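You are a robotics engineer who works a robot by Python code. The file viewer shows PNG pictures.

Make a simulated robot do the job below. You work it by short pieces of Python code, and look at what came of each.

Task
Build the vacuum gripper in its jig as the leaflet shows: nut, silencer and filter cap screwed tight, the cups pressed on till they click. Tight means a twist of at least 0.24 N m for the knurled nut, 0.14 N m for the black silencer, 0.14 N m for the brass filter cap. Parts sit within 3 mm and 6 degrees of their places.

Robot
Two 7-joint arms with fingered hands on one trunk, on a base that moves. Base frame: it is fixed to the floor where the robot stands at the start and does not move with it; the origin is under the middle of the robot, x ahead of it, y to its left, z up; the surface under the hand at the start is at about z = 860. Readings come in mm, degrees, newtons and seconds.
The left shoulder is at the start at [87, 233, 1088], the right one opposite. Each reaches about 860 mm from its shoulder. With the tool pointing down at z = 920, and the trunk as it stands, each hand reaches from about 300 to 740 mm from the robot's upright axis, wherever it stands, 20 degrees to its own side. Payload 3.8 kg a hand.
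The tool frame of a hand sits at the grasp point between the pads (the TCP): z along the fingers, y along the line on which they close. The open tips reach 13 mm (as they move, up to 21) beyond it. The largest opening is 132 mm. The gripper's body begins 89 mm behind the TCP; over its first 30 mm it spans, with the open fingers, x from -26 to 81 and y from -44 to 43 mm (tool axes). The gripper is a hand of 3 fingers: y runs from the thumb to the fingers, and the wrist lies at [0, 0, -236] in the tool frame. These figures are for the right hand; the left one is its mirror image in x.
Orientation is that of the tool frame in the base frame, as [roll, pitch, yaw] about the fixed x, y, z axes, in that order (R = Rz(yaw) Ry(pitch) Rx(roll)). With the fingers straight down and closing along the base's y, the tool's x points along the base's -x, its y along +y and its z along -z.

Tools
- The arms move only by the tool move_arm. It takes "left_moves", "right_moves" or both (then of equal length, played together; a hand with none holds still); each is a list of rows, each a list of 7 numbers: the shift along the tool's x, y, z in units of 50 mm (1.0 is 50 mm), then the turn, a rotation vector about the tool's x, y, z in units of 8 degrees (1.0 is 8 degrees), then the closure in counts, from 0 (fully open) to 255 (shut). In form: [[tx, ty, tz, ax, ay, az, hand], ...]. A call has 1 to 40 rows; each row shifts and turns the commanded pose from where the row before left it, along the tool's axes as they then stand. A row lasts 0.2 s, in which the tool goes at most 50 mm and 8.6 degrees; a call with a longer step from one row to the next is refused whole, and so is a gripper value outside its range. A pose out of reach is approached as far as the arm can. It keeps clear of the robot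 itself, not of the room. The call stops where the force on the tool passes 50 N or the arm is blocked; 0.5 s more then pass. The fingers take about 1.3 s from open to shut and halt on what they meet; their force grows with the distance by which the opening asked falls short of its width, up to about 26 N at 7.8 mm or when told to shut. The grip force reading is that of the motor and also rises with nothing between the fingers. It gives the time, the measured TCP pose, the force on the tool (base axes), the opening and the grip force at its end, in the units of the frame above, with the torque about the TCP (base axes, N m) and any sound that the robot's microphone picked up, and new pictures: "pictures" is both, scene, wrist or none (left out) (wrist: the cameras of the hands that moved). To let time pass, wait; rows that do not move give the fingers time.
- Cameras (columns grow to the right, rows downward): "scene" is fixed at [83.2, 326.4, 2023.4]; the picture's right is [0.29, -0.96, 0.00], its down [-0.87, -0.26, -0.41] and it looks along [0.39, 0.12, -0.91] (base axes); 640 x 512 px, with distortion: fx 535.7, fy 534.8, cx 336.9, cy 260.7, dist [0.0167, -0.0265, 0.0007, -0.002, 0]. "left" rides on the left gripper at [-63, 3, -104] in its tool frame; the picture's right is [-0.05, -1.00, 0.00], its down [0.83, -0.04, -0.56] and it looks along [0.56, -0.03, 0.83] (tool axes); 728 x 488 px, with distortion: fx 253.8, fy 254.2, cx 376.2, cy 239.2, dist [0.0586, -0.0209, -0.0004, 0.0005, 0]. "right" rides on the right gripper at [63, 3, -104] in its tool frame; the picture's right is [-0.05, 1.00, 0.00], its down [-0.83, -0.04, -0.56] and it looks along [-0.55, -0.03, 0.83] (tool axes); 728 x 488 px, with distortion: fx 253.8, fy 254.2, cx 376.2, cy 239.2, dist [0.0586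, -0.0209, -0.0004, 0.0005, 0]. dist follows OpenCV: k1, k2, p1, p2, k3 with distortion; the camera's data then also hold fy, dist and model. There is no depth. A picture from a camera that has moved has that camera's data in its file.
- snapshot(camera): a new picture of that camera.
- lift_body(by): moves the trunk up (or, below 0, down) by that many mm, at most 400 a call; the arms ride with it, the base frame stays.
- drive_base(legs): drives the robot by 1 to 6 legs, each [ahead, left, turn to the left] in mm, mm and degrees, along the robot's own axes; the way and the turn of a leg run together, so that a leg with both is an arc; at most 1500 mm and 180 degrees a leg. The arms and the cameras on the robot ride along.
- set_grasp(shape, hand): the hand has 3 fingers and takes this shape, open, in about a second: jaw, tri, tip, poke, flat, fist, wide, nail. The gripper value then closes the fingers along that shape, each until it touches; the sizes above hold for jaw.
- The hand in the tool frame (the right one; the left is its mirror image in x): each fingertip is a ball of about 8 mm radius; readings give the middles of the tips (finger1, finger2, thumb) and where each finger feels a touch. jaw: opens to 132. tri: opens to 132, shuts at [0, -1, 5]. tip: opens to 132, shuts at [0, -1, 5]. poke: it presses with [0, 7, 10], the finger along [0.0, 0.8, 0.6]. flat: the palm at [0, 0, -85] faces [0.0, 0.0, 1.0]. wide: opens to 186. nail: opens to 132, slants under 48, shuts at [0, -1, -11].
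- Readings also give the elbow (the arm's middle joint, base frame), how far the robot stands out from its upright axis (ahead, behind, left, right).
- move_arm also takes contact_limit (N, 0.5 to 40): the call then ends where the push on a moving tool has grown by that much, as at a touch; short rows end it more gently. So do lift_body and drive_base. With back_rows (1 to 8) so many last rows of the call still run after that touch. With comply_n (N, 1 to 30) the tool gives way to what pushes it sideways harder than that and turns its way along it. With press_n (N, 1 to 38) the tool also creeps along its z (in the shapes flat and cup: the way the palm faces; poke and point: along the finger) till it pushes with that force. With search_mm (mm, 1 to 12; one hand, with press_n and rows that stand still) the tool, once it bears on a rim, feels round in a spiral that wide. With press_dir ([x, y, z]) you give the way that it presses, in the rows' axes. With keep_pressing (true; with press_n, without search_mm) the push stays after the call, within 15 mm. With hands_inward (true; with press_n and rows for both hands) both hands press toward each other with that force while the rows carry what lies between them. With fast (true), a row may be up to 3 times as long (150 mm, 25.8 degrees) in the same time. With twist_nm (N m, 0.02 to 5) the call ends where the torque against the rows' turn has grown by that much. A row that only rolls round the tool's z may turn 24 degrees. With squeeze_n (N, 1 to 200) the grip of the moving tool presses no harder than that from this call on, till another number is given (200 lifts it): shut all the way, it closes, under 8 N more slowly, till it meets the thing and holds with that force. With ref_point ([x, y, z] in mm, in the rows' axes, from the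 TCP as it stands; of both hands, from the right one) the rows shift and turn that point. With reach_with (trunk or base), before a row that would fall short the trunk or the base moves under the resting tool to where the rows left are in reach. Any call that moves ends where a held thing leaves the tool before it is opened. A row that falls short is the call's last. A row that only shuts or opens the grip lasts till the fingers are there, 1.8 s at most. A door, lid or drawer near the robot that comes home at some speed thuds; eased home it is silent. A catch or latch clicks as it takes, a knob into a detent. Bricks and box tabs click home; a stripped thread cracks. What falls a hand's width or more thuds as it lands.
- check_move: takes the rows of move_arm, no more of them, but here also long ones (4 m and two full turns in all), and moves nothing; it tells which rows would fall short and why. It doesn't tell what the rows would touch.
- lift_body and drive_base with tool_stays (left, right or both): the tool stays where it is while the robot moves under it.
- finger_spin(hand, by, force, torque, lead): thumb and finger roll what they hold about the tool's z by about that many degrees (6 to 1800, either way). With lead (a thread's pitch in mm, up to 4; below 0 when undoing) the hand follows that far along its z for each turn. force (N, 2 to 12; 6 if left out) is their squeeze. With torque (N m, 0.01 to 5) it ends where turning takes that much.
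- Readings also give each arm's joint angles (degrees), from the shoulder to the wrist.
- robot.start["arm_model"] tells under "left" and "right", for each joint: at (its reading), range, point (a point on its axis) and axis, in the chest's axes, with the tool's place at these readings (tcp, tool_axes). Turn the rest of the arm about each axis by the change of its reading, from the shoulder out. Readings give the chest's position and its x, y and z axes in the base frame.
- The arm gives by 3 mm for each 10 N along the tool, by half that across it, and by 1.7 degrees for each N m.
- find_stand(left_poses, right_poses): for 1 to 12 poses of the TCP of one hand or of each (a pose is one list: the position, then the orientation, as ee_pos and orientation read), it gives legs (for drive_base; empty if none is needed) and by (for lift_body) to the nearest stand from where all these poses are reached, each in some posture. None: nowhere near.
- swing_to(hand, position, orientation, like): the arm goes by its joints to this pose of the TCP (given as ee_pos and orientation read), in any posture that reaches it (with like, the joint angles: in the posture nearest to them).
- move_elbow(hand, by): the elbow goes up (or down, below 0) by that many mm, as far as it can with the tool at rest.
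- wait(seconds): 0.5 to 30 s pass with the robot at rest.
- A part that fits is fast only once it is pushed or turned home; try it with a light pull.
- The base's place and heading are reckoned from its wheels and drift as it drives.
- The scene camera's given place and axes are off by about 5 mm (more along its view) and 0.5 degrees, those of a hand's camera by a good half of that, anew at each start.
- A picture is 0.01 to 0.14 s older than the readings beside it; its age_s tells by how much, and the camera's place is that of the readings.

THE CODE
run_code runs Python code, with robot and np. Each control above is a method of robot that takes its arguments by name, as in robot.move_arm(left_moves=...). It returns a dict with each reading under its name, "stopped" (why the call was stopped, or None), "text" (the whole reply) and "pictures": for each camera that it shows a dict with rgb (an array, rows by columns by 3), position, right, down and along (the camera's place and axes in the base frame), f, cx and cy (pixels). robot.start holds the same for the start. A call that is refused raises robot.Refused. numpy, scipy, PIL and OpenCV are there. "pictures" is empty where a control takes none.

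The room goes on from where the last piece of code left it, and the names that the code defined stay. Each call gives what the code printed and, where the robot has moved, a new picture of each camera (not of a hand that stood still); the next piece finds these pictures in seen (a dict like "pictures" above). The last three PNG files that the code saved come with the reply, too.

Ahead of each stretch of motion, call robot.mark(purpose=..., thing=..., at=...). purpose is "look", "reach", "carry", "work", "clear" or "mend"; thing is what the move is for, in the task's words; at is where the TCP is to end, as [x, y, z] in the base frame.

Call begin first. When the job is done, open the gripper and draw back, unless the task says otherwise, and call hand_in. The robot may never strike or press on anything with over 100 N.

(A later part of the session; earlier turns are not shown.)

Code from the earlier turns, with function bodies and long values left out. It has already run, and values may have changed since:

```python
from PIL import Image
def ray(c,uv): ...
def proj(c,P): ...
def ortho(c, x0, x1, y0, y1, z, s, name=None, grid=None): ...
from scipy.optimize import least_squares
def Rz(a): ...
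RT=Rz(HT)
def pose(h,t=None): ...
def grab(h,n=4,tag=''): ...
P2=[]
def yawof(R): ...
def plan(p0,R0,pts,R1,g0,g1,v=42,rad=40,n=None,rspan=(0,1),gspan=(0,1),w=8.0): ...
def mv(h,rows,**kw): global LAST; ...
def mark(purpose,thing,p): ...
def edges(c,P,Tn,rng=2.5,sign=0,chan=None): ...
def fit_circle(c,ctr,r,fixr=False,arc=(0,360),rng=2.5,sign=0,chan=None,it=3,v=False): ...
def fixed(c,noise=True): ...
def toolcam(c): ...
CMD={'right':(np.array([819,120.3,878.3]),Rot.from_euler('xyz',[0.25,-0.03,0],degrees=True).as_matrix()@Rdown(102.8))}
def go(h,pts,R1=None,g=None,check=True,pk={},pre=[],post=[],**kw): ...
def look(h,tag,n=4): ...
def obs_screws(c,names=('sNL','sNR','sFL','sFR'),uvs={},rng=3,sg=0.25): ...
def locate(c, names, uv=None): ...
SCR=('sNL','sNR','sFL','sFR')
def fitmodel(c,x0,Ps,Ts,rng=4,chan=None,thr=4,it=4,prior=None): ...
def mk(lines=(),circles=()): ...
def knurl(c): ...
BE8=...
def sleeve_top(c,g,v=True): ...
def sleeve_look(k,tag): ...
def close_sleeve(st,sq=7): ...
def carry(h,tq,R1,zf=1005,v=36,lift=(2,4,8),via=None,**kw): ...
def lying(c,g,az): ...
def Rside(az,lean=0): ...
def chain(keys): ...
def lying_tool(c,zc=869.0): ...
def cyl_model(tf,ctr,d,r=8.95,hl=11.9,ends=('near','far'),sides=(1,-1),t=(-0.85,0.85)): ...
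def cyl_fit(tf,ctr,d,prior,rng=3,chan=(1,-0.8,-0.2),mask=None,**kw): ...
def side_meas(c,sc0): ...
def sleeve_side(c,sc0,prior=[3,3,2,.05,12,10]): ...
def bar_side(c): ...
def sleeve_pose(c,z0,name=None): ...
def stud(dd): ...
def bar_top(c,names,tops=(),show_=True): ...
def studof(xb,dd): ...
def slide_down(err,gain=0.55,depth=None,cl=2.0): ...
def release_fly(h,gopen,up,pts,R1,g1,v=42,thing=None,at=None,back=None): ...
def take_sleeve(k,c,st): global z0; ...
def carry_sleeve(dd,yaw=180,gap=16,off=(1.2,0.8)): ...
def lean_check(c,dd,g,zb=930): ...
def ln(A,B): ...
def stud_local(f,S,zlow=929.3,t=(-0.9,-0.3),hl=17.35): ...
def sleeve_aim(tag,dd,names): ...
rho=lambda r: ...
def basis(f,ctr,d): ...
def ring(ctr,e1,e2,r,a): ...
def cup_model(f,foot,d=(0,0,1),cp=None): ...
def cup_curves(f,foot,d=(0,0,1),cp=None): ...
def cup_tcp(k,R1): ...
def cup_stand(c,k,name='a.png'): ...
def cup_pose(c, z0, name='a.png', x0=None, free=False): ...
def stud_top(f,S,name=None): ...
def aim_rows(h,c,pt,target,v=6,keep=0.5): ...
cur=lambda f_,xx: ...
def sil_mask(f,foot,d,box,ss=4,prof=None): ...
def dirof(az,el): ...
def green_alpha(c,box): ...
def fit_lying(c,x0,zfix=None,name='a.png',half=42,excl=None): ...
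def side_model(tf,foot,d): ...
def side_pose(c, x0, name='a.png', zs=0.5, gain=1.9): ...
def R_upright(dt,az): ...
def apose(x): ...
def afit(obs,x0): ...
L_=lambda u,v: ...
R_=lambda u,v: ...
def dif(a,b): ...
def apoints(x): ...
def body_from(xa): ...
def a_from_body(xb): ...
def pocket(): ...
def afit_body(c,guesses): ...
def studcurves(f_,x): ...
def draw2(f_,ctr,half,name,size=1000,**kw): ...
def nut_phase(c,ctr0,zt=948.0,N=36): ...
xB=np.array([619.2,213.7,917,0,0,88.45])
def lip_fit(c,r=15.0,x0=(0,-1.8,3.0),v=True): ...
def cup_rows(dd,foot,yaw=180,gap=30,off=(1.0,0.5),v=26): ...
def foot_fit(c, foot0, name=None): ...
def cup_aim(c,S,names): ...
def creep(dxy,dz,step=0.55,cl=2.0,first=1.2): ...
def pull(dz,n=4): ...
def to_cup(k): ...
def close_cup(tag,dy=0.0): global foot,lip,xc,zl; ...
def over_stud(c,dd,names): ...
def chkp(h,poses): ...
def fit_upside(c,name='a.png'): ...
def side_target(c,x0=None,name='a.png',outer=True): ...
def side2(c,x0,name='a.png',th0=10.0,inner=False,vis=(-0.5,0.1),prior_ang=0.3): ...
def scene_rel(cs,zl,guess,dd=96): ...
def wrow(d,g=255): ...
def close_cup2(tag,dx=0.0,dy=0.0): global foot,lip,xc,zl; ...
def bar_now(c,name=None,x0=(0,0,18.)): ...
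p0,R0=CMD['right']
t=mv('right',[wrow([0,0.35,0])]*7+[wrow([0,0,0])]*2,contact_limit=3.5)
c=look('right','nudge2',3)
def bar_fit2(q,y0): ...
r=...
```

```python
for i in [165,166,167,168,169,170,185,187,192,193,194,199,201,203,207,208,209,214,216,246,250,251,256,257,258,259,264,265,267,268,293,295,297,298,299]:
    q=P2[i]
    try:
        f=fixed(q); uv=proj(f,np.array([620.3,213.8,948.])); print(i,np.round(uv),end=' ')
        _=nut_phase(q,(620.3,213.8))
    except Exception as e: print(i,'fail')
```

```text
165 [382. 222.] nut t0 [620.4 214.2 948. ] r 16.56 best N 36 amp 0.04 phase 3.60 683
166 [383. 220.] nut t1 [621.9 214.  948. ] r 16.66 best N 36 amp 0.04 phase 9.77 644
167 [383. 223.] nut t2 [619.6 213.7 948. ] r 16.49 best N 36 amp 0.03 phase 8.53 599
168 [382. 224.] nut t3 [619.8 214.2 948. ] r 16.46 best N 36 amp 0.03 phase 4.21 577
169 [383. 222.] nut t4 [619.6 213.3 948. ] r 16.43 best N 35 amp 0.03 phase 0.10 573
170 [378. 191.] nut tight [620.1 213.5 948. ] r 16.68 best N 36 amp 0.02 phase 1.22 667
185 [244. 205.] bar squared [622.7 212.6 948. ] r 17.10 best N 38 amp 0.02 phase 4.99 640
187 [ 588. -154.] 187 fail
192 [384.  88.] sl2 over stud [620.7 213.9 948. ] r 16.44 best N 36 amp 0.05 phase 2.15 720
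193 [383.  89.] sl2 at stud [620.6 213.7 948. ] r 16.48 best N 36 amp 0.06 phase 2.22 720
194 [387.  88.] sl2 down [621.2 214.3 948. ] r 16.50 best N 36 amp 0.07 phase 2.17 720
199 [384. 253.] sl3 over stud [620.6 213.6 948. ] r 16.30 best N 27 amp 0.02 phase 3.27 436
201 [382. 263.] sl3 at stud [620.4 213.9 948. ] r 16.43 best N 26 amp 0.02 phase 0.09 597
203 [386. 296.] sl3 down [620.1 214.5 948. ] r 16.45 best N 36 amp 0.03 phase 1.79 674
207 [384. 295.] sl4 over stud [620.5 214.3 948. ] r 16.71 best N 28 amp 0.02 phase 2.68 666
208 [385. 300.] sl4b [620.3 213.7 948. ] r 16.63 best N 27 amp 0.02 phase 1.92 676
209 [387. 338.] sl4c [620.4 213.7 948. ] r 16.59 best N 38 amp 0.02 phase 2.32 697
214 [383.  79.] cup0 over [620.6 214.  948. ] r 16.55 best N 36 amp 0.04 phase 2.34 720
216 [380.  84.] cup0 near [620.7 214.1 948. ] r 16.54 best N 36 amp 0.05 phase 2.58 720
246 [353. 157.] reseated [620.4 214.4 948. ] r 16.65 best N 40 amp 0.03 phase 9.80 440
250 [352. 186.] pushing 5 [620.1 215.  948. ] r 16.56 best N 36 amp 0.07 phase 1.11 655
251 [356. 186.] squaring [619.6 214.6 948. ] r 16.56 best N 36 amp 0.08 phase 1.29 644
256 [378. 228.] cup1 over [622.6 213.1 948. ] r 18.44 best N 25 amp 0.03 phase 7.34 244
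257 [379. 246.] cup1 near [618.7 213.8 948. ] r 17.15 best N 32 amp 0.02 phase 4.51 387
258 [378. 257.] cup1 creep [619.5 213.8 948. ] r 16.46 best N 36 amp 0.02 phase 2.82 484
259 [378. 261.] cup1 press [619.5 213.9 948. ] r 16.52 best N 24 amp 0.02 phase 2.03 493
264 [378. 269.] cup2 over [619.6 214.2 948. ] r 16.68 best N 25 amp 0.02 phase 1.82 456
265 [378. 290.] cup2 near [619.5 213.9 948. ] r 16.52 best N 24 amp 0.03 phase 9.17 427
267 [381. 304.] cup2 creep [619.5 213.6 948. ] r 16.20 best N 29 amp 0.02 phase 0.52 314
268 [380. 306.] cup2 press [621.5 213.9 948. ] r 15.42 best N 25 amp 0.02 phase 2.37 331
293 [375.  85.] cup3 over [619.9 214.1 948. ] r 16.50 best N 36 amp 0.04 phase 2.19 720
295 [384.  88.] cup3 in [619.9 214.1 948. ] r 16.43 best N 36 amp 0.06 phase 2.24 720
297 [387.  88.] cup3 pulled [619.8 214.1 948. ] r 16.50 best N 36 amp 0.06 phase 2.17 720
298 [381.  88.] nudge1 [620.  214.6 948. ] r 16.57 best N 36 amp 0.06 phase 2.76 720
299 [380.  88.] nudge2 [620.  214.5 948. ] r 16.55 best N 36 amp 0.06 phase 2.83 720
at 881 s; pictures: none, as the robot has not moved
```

```python
for i in range(155,171):
    q=P2[i]; print(i,q['tag'],np.round(q['p'],1),'yaw %.1f'%yawof(q['R']))
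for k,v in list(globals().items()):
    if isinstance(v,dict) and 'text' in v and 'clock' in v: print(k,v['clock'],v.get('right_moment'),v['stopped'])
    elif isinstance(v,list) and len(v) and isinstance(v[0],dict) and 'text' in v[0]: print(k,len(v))
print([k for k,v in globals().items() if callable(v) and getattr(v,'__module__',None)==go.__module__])
```

```text
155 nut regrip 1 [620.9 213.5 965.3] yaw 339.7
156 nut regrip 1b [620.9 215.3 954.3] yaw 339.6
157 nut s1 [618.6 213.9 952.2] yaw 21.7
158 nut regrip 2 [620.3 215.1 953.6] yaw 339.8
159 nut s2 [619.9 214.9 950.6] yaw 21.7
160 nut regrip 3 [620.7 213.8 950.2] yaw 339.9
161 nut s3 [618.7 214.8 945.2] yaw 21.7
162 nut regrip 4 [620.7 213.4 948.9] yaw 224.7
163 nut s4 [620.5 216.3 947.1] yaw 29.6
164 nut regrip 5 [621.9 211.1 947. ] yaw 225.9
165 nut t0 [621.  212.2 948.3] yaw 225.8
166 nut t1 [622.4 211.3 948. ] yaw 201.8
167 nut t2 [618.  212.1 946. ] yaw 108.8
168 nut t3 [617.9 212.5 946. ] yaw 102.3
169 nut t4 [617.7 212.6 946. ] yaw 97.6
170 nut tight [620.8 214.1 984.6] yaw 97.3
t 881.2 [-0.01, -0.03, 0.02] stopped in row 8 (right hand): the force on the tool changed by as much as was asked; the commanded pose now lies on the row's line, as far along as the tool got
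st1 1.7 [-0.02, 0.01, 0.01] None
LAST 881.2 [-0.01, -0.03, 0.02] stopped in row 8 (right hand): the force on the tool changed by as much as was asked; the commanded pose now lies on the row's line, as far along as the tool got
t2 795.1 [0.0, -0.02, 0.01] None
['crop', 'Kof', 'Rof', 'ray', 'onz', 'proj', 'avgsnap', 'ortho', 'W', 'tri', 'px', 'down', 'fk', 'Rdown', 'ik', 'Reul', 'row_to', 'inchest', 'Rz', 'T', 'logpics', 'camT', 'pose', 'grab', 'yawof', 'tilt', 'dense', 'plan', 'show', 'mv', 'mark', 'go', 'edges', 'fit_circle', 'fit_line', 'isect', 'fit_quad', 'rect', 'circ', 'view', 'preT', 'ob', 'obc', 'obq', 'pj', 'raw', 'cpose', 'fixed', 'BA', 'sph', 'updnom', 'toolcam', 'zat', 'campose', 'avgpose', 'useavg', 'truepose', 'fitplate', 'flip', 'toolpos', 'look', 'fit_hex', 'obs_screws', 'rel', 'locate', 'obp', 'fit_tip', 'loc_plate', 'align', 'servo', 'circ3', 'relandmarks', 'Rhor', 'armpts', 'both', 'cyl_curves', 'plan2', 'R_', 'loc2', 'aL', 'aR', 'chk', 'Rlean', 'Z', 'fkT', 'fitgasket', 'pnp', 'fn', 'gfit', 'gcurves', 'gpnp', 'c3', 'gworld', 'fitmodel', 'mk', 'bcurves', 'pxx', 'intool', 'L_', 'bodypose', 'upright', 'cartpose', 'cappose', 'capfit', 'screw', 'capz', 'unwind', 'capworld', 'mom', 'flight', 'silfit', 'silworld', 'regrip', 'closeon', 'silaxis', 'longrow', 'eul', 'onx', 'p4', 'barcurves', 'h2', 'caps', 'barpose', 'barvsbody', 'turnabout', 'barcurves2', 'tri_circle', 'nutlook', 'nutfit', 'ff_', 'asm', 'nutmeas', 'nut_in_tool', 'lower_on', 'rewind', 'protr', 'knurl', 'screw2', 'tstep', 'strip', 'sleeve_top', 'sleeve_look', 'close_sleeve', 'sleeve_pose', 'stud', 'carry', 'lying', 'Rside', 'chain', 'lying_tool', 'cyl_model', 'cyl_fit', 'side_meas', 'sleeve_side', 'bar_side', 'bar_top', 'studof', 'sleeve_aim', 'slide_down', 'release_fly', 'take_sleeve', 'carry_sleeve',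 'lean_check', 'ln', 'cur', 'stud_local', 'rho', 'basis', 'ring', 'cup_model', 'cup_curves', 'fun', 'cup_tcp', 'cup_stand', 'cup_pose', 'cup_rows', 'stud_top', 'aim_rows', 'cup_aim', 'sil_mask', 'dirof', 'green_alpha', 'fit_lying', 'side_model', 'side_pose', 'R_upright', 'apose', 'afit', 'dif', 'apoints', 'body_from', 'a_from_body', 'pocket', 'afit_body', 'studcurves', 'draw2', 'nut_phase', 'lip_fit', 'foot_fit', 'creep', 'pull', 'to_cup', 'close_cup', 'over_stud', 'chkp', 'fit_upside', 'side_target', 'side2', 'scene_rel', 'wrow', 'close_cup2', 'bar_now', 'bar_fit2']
at 881 s; pictures: none, as the robot has not moved
```

```python
p0,R0=CMD['right']
tgt=np.array([727.0,208.1+1.0,927.5])
robot.mark(purpose='mend',thing='cross bar',at=[float(x) for x in np.round(RT@tgt,1)])
pre=[wrow([0,-1.8,0],255),wrow([0,0,0],190),wrow([0,0,0],155)]
pm=p0+[0,-1.8,0]
# the commanded pose stands about 2 mm further toward +U than the tool, so the first row only unloads it
rows=pre+plan(p0,R0,[np.array([706,209.5,972.]),tgt+[0,0,22],tgt],R0,155,155,v=11,rad=25)
print(len(rows)); ck=robot.check_move(right_moves=rows)['text']; print(ck[:60])
t=mv('right',rows[:3]); 
t=mv('right',rows[3:],contact_limit=2.5,squeeze_n=30)
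CMD['right']=(pose('right')[0],R0)
c=look('right','bar end',3)
f=fixed(c); print(bar_fit2(c,-2.8))
cs=grab('scene',6,'bar end s')
```

```text
13
every row is in reach
right fingertips at the last pose, as 
right p [674.21 210.2  982.2 ] yaw 179.9 tilt [-0.1  0.1] F [-0.29  0.57  0.2 ] M [0.02 0.   0.01] w 50.8 gf 0.0 stop: None
   > right joints allow a turn about the tool's z of: [180.0, -160.0]
   tips [[11.2, 34.4, 6.2], [-11.1, 33.9, 4.9], [0.6, -34.9, 3.9]] q [96.5, 28.3, -65.5, 78.4, 87.6, -96.6, -10.7]
right p [725.69 207.89 927.9 ] yaw 179.9 tilt [0.  0.1] F [-0.   -0.98  0.5 ] M [ 0.03  0.04 -0.01] w 50.6 gf 0.0 stop: None
   > right joints allow a turn about the tool's z of: [190.0, -150.0]
   tips [[11.2, 34.4, 6.2], [-11.1, 33.9, 4.9], [0.6, -34.9, 3.9]] q [93.5, 23.5, -67.7, 63.1, 83.3, -91.6, -22.5]
look bar end [725.99 208.19 927.78] 179.86 [-0.04  0.13] vs cmd [ 0.3   0.3  -0.12] [ 0.13  0.04 -0.14]
(array([ 0.23, -2.87, 17.95]), np.float64(0.10092520572950898), np.int64(24))
at 887 s; pictures: scene, right
```

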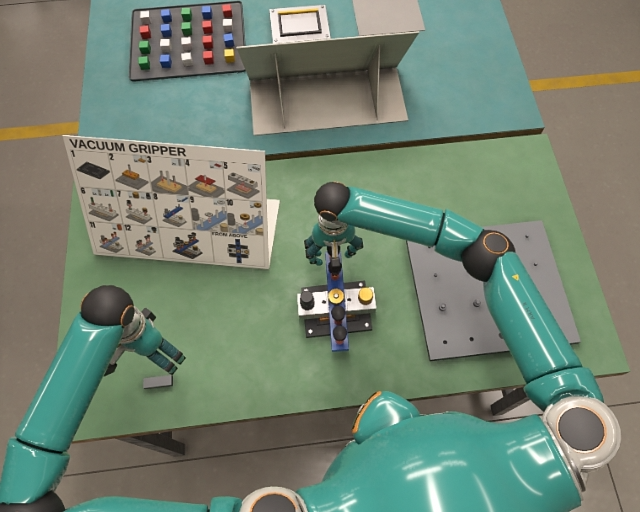

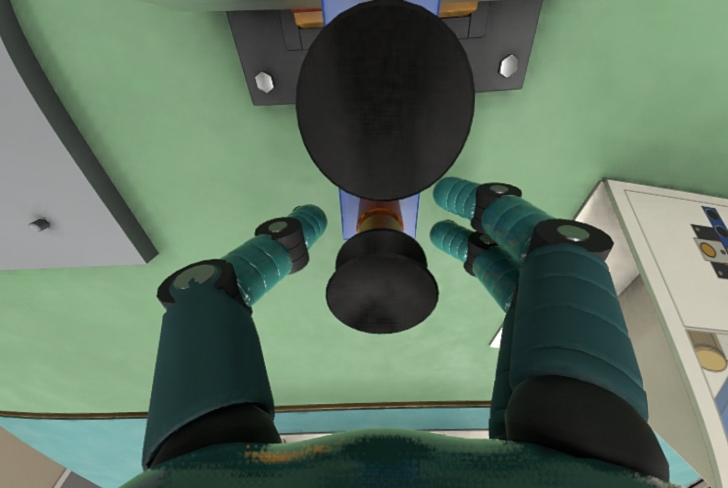

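```python
def bar_scene(cs):
    fs=fixed(cs); y=np.array([-1.0,-2.5,18.4])
    def mod(y):
        Rb=Rz(y[1]); P,Tn=mk(lines=[((24,y[2],0),(50,y[2],0),14),((24,-y[2],0),(50,-y[2],0),14),((-110,y[2],0),(-28,y[2],0),40),((-110,-y[2],0),(-28,-y[2],0),40)])
        return P@Rb.T+[620.3,213.6+y[0],928.8],Tn@Rb.T
    for it in range(6):
        P,Tn=mod(y); e,s_,n=edges(fs,P,Tn,2.5 if it<2 else 1.5,chan=(0,-1,1)); ok=s_>3
        s=least_squares(lambda z:rho(((proj(fs,mod(z)[0])-e)*n).sum(1)[ok]),y); y=s.x
    print('scene bar U %.2f yaw %.2f hw %.2f res %.2f n %d'%(213.6+y[0],y[1],y[2],np.median(np.abs(s.fun)),ok.sum())); return y
bar_scene(cs)
p0,R0=CMD['right']
rows=[wrow([0,2.3,0],155)]*3+[wrow([0,0.55,0],155)]*14+[wrow([0,0,0],155)]*2
t=mv('right',rows,contact_limit=7)
CMD['right']=(pose('right')[0],R0)
print([l for l in t['text'].split('\n') if 'heard' in l or 'mean' in l and 'right' in l])
c=look('right','bar push 1',3); print(bar_fit2(c,-2.8),bar_fit2(c,-1))
cs=grab('scene',6,'bar push 1s'); bar_scene(cs)
```

```text
scene bar U 212.85 yaw -2.72 hw 18.64 res 0.19 n 108
right p [727.16 223.35 927.4 ] yaw 179.9 tilt [-0.1  0.1] F [ 1.2  -2.95  0.7 ] M [-0.02  0.03  0.  ] w 52.2 gf 0.2 stop: None
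   > right_touch: [-, -, [0.5, -29.6, 4.0]]
   > right joints allow a turn about the tool's z of: [200.0, -140.0]
   tips [[11.2, 34.4, 6.2], [-11.1, 33.9, 4.9], [0.4, -35.3, 3.3]] q [94.4, 20.5, -67.7, 59.1, 82.9, -91.4, -23.4]
['right_mean force: [0.65, -1.44, 0.43]']
look bar push 1 [727.06 223.35 927.02] 179.92 [-0.1   0.13] vs cmd [-0.1  -0.   -0.38] [ 0.13  0.1  -0.08]
(array([ 0.29, -1.43, 18.15]), np.float64(0.10128178718198169), np.int64(40)) (array([ 0.29, -1.43, 18.15]), np.float64(0.10113965693114176), np.int64(40))
scene bar U 213.01 yaw -1.33 hw 18.60 res 0.20 n 104
at 891 s; pictures: scene, right
```

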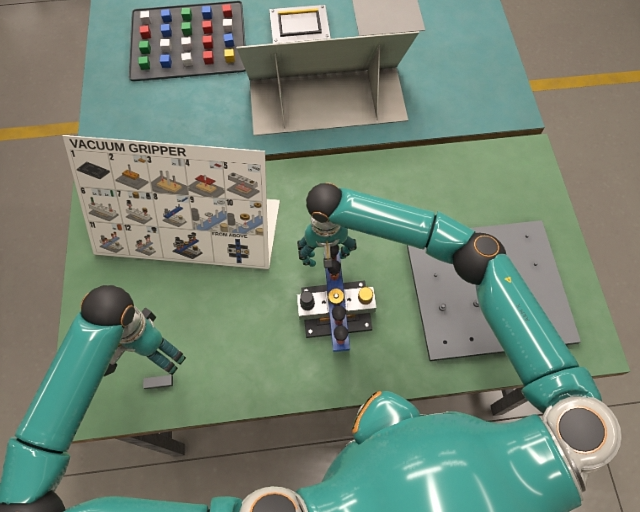

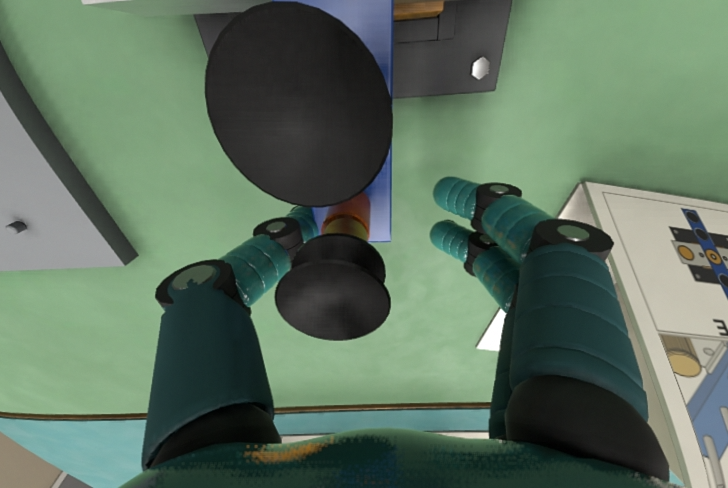

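```python
def body_scene(cs):
    fs=fixed(cs); y=np.array([0,0,22.])
    zt=917.0
    def mod(y):
        Rb=Rz(y[1]); P,Tn=mk(lines=[((-y[2],26,0),(-y[2],78,0),24),((-y[2],-26,0),(-y[2],-78,0),24),((y[2],22,0),(y[2],40,0),10),((y[2],-22,0),(y[2],-40,0),10)])
        return P@Rb.T+[619.3+y[0],213.5,zt],Tn@Rb.T
    for it in range(6):
        P,Tn=mod(y); e,s_,n=edges(fs,P,Tn,2.5 if it<2 else 1.5,chan=(0.3,0,0.7)); ok=s_>5
        s=least_squares(lambda z:rho(((proj(fs,mod(z)[0])-e)*n).sum(1)[ok]),y); y=s.x
    print(cs['tag'],'body D %.2f yaw %.2f hw %.2f res %.2f n %d'%(619.3+y[0],y[1],y[2],np.median(np.abs(s.fun)),ok.sum())); return y
print(BE8[0].min(0),BE8[0].max(0))
for q in [q for q in P2 if q['cam']=='scene'][-5:]: body_scene(q)
qa,qb=[q for q in P2 if q['cam']=='scene'][-2:]
I=np.hstack([q['rgb'][270:355,290:385] for q in (qa,qb)]); Image.fromarray(I).resize((1520,680),Image.BICUBIC).save('a.png')
ca,cb=[q for q in P2 if q['cam']=='right'][-2:]
I=np.vstack([q['rgb'][0:120,60:620] for q in (ca,cb)]).astype(float); I=np.clip(255*(I/255*1.5)**0.75,0,255).astype(np.uint8); Image.fromarray(I).resize((1680,720),Image.BICUBIC).save('b.png')
```

```text
[-83. -25.   0.] [85. 25.  0.]
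fo2s body D 619.35 yaw -1.46 hw 25.52 res 0.10 n 68
fo3s body D 619.38 yaw -1.58 hw 25.50 res 0.10 n 68
cup3 body D 619.23 yaw -1.62 hw 25.61 res 0.10 n 68
bar end s body D 619.72 yaw -1.07 hw 25.41 res 0.07 n 68
bar push 1s body D 619.63 yaw -0.37 hw 25.36 res 0.09 n 68
at 891 s; pictures: a.png, b.png
```

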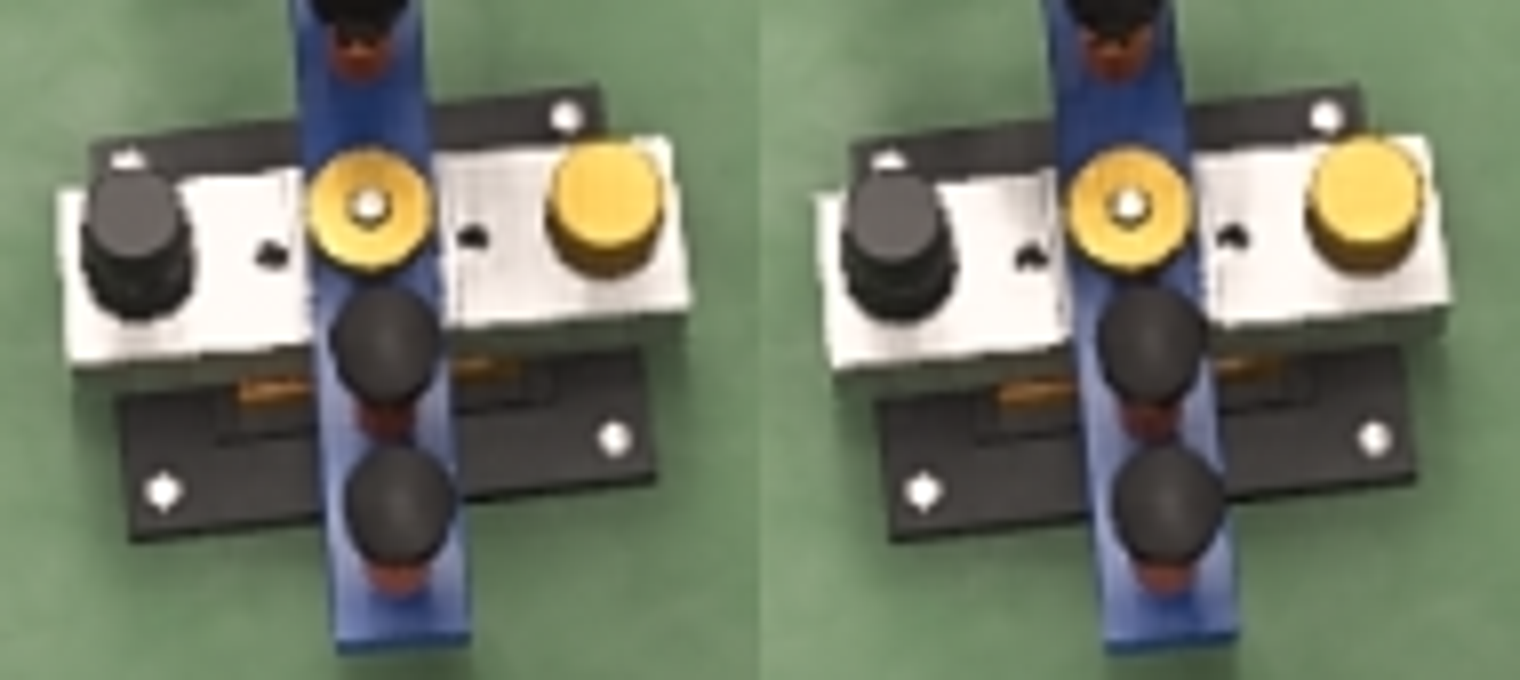

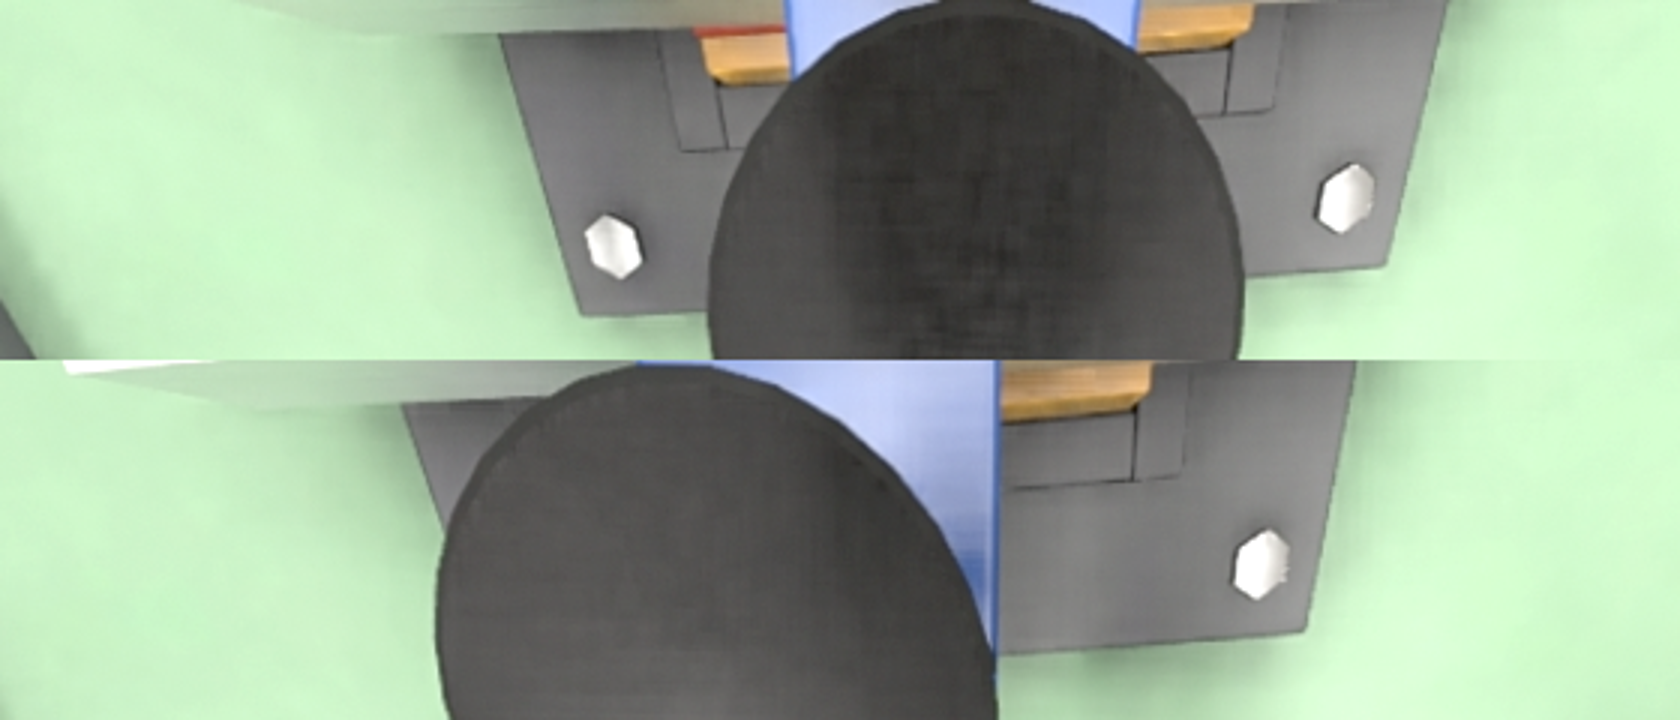

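```python
p0,R0=CMD['right']
t=mv('right',[wrow([0,0.58,0],155)]*5+[wrow([0,0,0],155)]*2,contact_limit=4)
CMD['right']=(pose('right')[0],R0)
print([l for l in t['text'].split('\n') if 'heard' in l or 'mean' in l and 'right' in l])
c=look('right','bar push 2',3); print(bar_fit2(c,0))
cs=grab('scene',6,'bar push 2s'); bar_scene(cs); body_scene(cs)
```

```text
right p [727.65 228.83 927.2 ] yaw 180.0 tilt [-0.1  0.1] F [-0.09  0.04  0.  ] M [ 0.05 -0.01  0.02] w 52.8 gf 0.1 stop: None
   > right joints allow a turn about the tool's z of: [200.0, -140.0]
   tips [[11.2, 34.4, 6.2], [-11.1, 33.9, 4.9], [0.4, -35.3, 3.3]] q [94.8, 19.6, -67.6, 57.6, 82.9, -91.5, -23.9]
['right_mean force: [1.35, -1.09, 1.61]']
look bar push 2 [727.36 228.35 927.64] 179.97 [-0.12  0.1 ] vs cmd [-0.29 -0.48  0.44] [ 0.1   0.12 -0.03]
None
scene bar U 213.26 yaw 3.01 hw 18.64 res 0.11 n 100
bar push 2s body D 619.79 yaw 2.88 hw 25.30 res 0.09 n 68
at 898 s; pictures: scene, right
```

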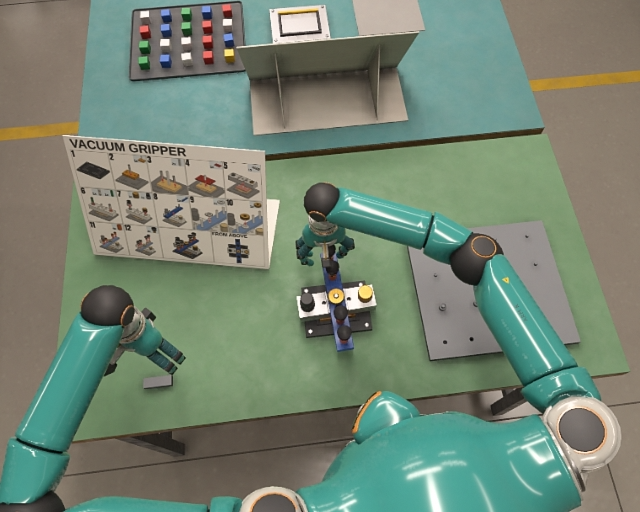

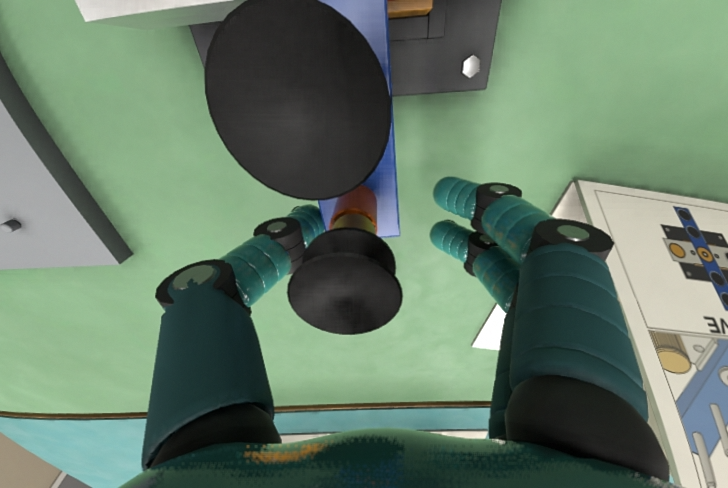

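```python
print(t['text'])
qs=[q for q in P2 if q['cam']=='scene'][-3:]
I=np.hstack([q['rgb'][245:360,290:385] for q in qs]).astype(float); I=np.clip(255*(I/255*1.1)**0.8,0,255).astype(np.uint8); Image.fromarray(I).resize((1710,690),Image.BICUBIC).save('a.png')
cc=[q for q in P2 if q['cam']=='right'][-3:]
ims=[ortho(fixed(q),625,675,200,290,874,12) for q in cc]
I=np.vstack([m[:480] if False else m for m in ims]).astype(float); I=np.clip(255*(I/255*1.6)**0.75,0,255).astype(np.uint8); Image.fromarray(I).resize((I.shape[1]*2//3,I.shape[0]*2//3)).save('b.png')
```

```text
clock: 892.8
left_ee_pos: [240.9, 733.6, 1030.8]
left_orientation: [-179.5, 0.1, -15.7]
left_ft_force: [0.8, -0.9, -0.5]
left_mean force: [-0.14, 0.06, 0.24]
left_moment: [0.05, 0.04, -0.03]
left_gripper_width: 68.7
left_grip_force: 0.0
left_shape: jaw
left_fingertips: [[-12.4, 43.0, 5.3], [12.5, 42.3, 5.4], [0.3, -43.5, 3.8]]
left_joint angles: [67.9, 94.2, -45.6, 109.7, 101.6, -94.8, -104.4]
left_elbow: [-58.3, 709.0, 1238.5]
right_ee_pos: [569.9, 507.0, 927.2]
right_orientation: [179.9, -0.1, -155.8]
right_ft_force: [-0.1, 0.0, 0.0]
right_mean force: [1.35, -1.09, 1.61]
right_moment: [0.05, 0.01, 0.02]
right_gripper_width: 52.8
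right_grip_force: 0.1
right_shape: tip
right_fingertips: [[11.2, 34.4, 6.2], [-11.1, 33.9, 4.9], [0.4, -35.3, 3.3]]
right_joint angles: [94.8, 19.6, -67.6, 57.6, 82.9, -91.5, -23.9]
right_elbow: [542.4, 209.5, 1159.3]
right joints allow a turn about the tool's z of: [200.0, -140.0]
trunk travel left (down, up): [-469.0, 13.0]
robot x, y, heading: [127.0, 185.0, 33.7]
stands out: [599.0, 280.0, 610.0, 306.0]
chest position: [121.0, 179.5, 1173.7]
chest axes: [[0.8164, 0.5477, -0.1832], [-0.5571, 0.8304, 0.0001], [0.1522, 0.102, 0.9831]]
at 898 s; pictures: a.png, b.png
```

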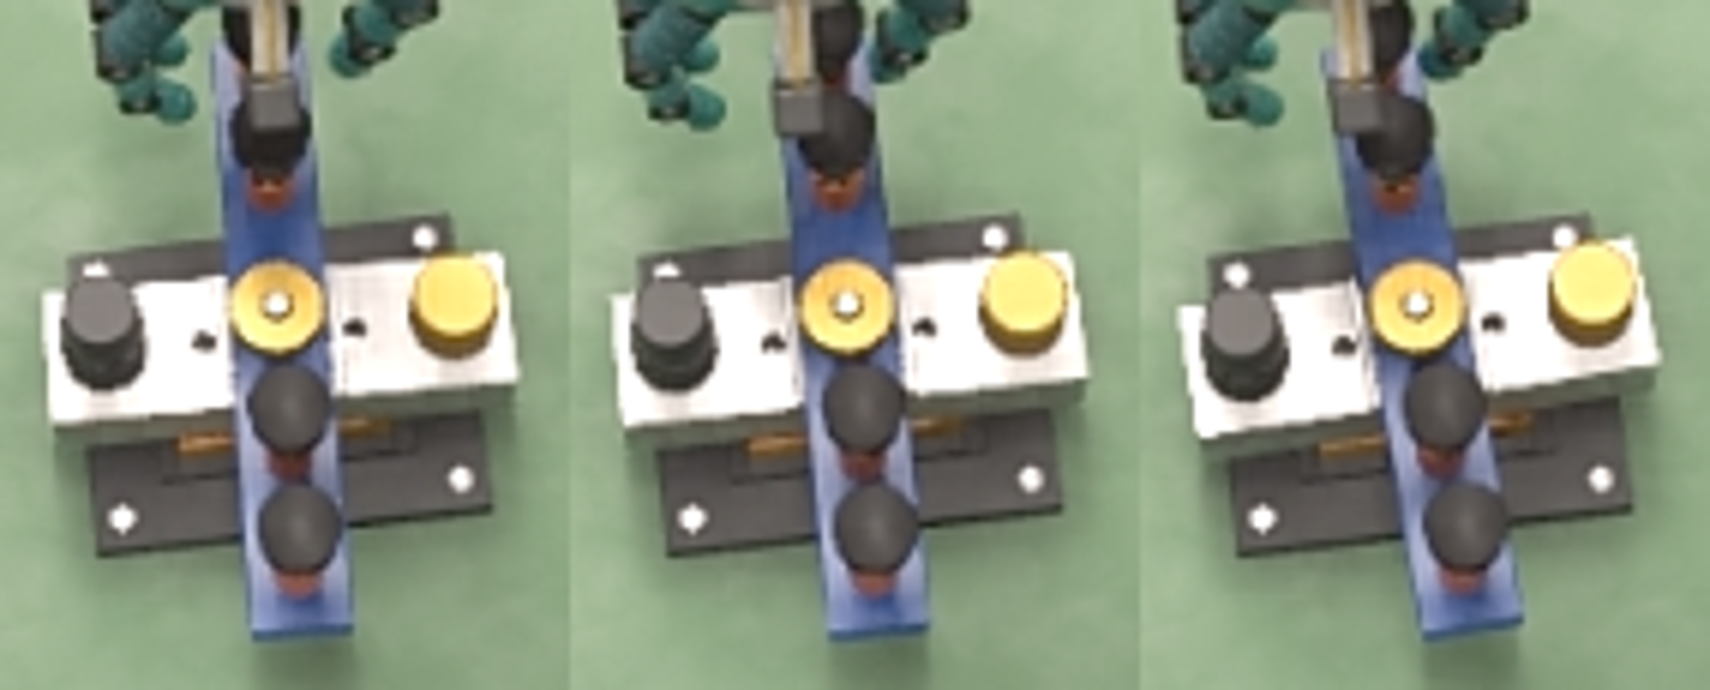

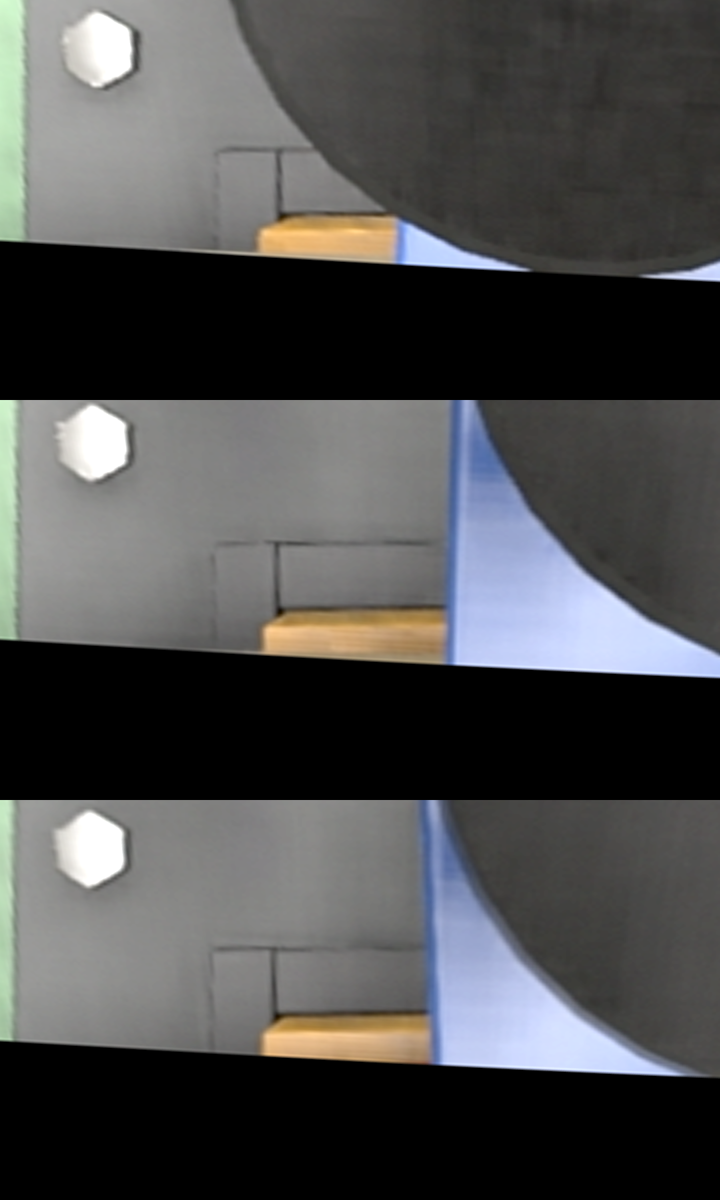

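```python
for k in range(2):
    cs=grab('scene',6,'rest?'); bar_scene(cs); body_scene(cs)
    s=robot.snapshot(camera='right'); print(s.get('clock'), s.get('right_ft_force'), s.get('right_touch'))
```

```text
scene bar U 213.34 yaw 3.25 hw 18.60 res 0.19 n 101
rest? body D 620.00 yaw 3.04 hw 25.22 res 0.10 n 68
None None None
scene bar U 213.25 yaw 3.34 hw 18.59 res 0.19 n 100
rest? body D 620.20 yaw 3.15 hw 25.27 res 0.10 n 68
None None None
at 910 s; pictures: none, as the robot has not moved
```

```python
p0,R0=CMD['right']
tg=np.array([673.,213.5,1015.])
mark('look','nut',tg)
t=go('right',[np.array([727,220.5,945.]),np.array([722,219.5,1006.]),tg],R0,g=160,pk=dict(v=22,rad=22))
c=look('right','nut check',3); obs_screws(c,('sFL','sFR'),rng=3); locate(c,SCR)
print(bar_fit2(c,3)); I=nut_phase(c,(620.3,213.8))
r=fitmodel(fixed(c),[619.5,213.7,917,0,0,93],*BE8,rng=5,it=6,prior=[3,3,2,2,2,3]); print(np.round(r[0],2),r[1:])
cb=[q for q in P2 if q['tag']=='cup3 over'][0]
Image.fromarray(np.hstack([nut_phase(cb,(620.3,213.8)),I])).resize((1280,640),Image.BICUBIC).save('a.png')
```

```text
right p [ 671.48  211.43 1013.5 ] yaw 179.9 tilt [0.  0.2] F [0.82 0.84 0.3 ] M [-0.01 -0.05 -0.02] w 50.1 gf 0.0 stop: None
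   > right joints allow a turn about the tool's z of: [180.0, -160.0]
   tips [[12.2, 32.5, 6.0], [-11.4, 32.6, 5.3], [0.0, -34.0, 3.8]] q [99.1, 28.1, -63.3, 77.3, 89.2, -99.6, -10.6]
look nut check [ 672.02  211.63 1013.56] 179.89 [-0.01  0.21] vs cmd [-0.98 -1.87 -1.44] [ 0.21  0.01 -0.11]
nut check sFL [-0.25 -0.59  0.  ] r 4.77 rms 0.14
nut check sFR [-0.13 -0.29  0.  ] r 4.82 rms 0.12
n [ 0.06  0.29  0.28  0.03 -0.01 -0.01] res [ 0.43  0.26 -0.24 -0.14]
(array([-0.22,  3.19, 18.13]), np.float64(0.09978274440480112), np.int64(77))
nut check [620.3 214.1 948. ] r 16.52 best N 36 amp 0.04 phase 7.02 720
[620.19 213.44 917.08  -0.88  -0.26  93.22] (np.float64(0.10109517678525498), np.int64(77))
cup3 over [619.9 214.1 948. ] r 16.50 best N 36 amp 0.04 phase 2.19 720
at 912 s; pictures: scene, right, a.png
```

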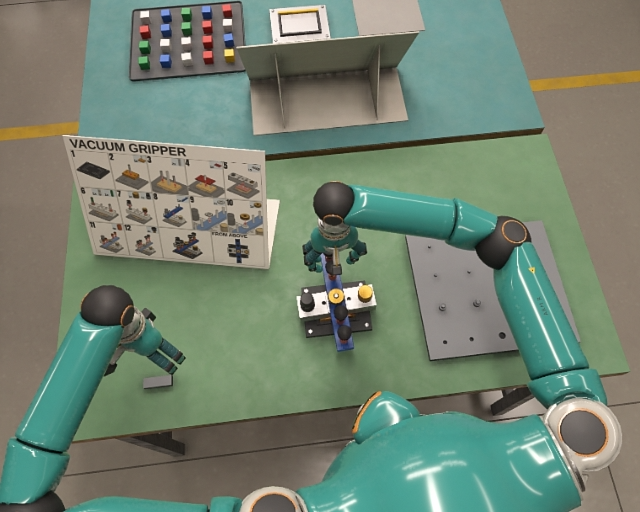

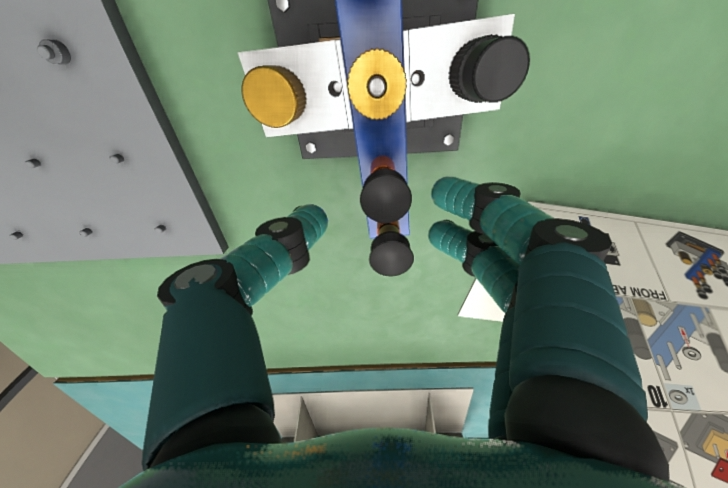

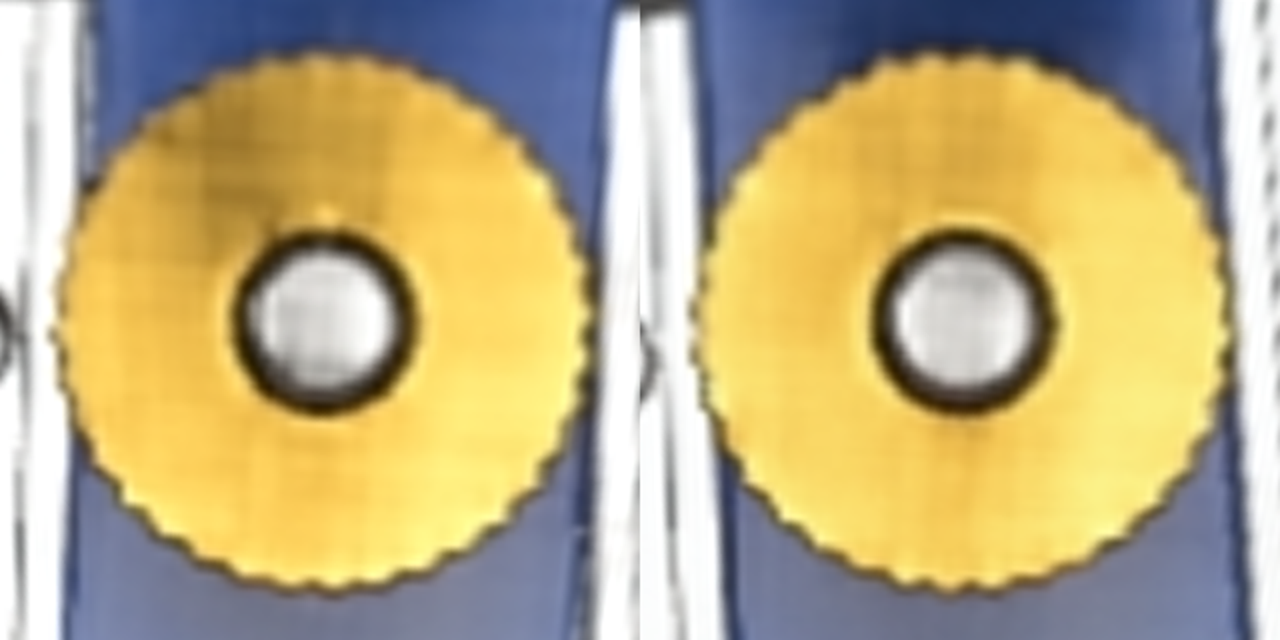

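```python
ims=[P2[i]['rgb'] for i in (164,166,167,160)]
Image.fromarray(np.vstack([np.hstack(ims[:2]),np.hstack(ims[2:])])).save('a.png')
for i in range(162,171): print(i,P2[i]['tag'],[k for k in P2[i].keys()][:0])
# silencer and cap tops from two views
for nm,u in (('sil',62),('cap',-62)):
    for z in (945,950,955,960,965,970):
        o=[]
        for q,yaw in ((c,3.2),(P2[297],-1.9),(P2[170],-0.7)):
            g=np.array([620,213.6,0])+Rz(yaw)@[0,u,0]; g[2]=z
            try:
                r=fit_circle(fixed(q),g,15.5,rng=6,it=5); o.append(np.round(np.r_[Rz(-yaw)[:2,:2]@(r[0][:2]-[620,213.6]),r[1],r[2]],1))
            except Exception as e: pass
        print(nm,z,o)
```

```text
162 nut regrip 4 []
163 nut s4 []
164 nut regrip 5 []
165 nut t0 []
166 nut t1 []
167 nut t2 []
168 nut t3 []
169 nut t4 []
170 nut tight []
sil 945 [array([-0.1, 61.1, 15.6,  0.2]), array([-0.9, 62. , 15.4,  0.2]), array([ 1.4, 63.6, 16. ,  0.2])]
sil 950 [array([-0.1, 61.9, 15.7,  0.3]), array([-0.9, 62. , 15.2,  0.3]), array([ 1.2, 63.4, 15.4,  0.2])]
sil 955 [array([ 0.4, 64.2, 16.4,  0.4]), array([ 0. , 61.2, 16.4,  0.3]), array([ 0.9, 63.3, 14.9,  0.2])]
sil 960 [array([ 0.3, 64.4, 14. ,  0.1]), array([-0.7, 64.3, 14. ,  0.1]), array([ 0.6, 63.1, 14.3,  0.2])]
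sil 965 [array([ 0. , 62.4, 13.6,  0.1]), array([ 0.1, 60.6, 14.7,  0.3]), array([ 0.4, 63. , 13.8,  0.2])]
sil 970 [array([ 0. , 61.2, 12.5,  0.2]), array([ 0.4, 62.2, 14.9,  0.2]), array([ 0.1, 62.9, 13.2,  0.2])]
cap 945 [array([  0. , -63.2,  15.9,   0.3]), array([ -0.8, -64. ,  15.8,   0.2]), array([  0.4, -64. ,  15.3,   0.4])]
cap 950 [array([  0.1, -62.5,  15.1,   0.2]), array([ -0.9, -62.5,  14.8,   0.2]), array([  0.2, -59.8,  14.8,   0.4])]
cap 955 [array([ -0.2, -60.6,  14.6,   0.2]), array([ -1.2, -60.4,  14.3,   0.2]), array([ -0. , -55.6,  14.2,   0.4])]
cap 960 [array([ -0.4, -58.8,  14.2,   0.2]), array([  0.2, -60.6,  16.3,   0.3]), array([ -0.6, -65.7,  17.5,   0.6])]
cap 965 [array([ -0.7, -56.9,  13.7,   0.2]), array([  0. , -58.7,  15.5,   0.2]), array([ -0. , -61.1,  16.7,   0.5])]
cap 970 [array([  0.1, -59.5,  16.6,   0.3]), array([ -0.1, -61.6,  15.5,   0.3]), array([  0.7, -65.4,  15. ,   0.6])]
at 912 s; pictures: a.png
```

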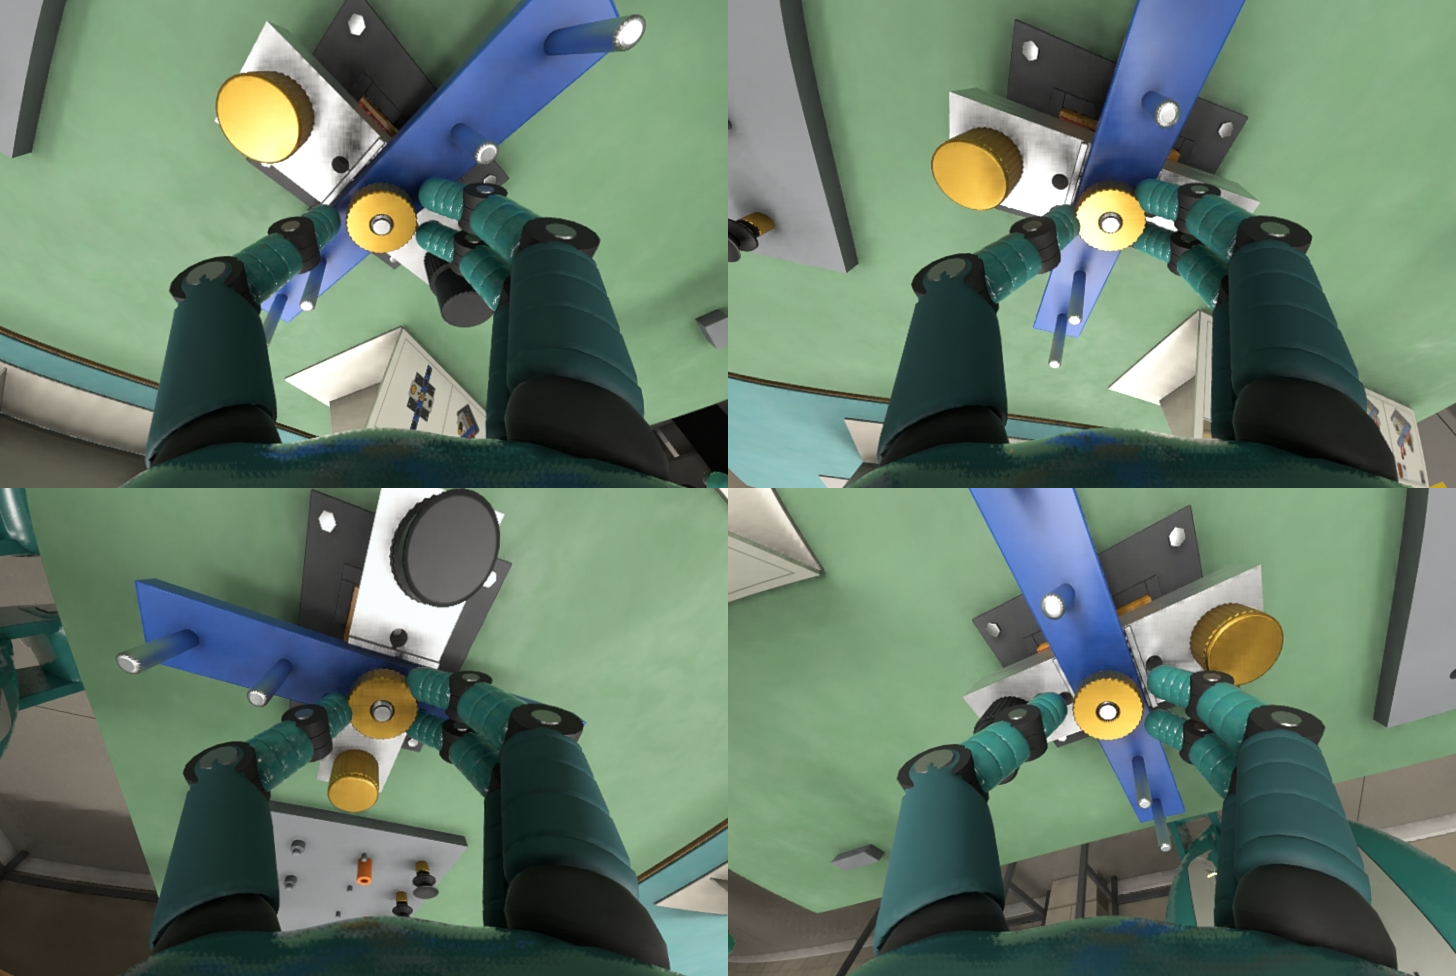

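```python
q=P2[164]; tc=toolcam(q)
def onxp(uv,x):
    d=ray(tc,[uv])[0]; o=tc['position']; s=(x-o[0])/d[0]; return o+s*d
for nm,uv,xs_ in (('f1 k1',(484,189),(19,21,23)),('f1 k1 outer',(506,190),(19,21,23)),('f1 k2',(574,233),(22,24,26)),('f1 tip',(437,194),(12,)),('th k1',(288,224),(8,10,12)),('th k2',(210,270),(10,12,14)),('th tip',(322,220),(0,))):
    print(nm,[np.round(onxp(np.array(uv,float),x),1).tolist() for x in xs_])
crop_=q['rgb'][160:330,150:620]; Image.fromarray(crop_).resize((1410,510),Image.BICUBIC).save('a.png')
# side view of the nut from earlier
q=P2[274]; Image.fromarray(q['rgb']).save('b.png')
```

```text
f1 k1 [[19.0, 42.8, -10.1], [21.0, 40.9, -14.7], [23.0, 39.0, -19.3]]
f1 k1 outer [[19.0, 50.4, -12.2], [21.0, 48.1, -16.7], [23.0, 45.8, -21.1]]
f1 k2 [[22.0, 52.0, -48.4], [24.0, 49.4, -51.4], [26.0, 46.8, -54.3]]
f1 tip [[12.0, 27.6, 3.1]]
th k1 [[8.0, -38.1, -12.1], [10.0, -36.6, -15.6], [12.0, -35.1, -19.2]]
th k2 [[10.0, -53.1, -43.3], [12.0, -50.9, -45.8], [14.0, -48.7, -48.3]]
th tip [[-0.0, -28.0, 4.9]]
at 912 s; pictures: a.png, b.png
```

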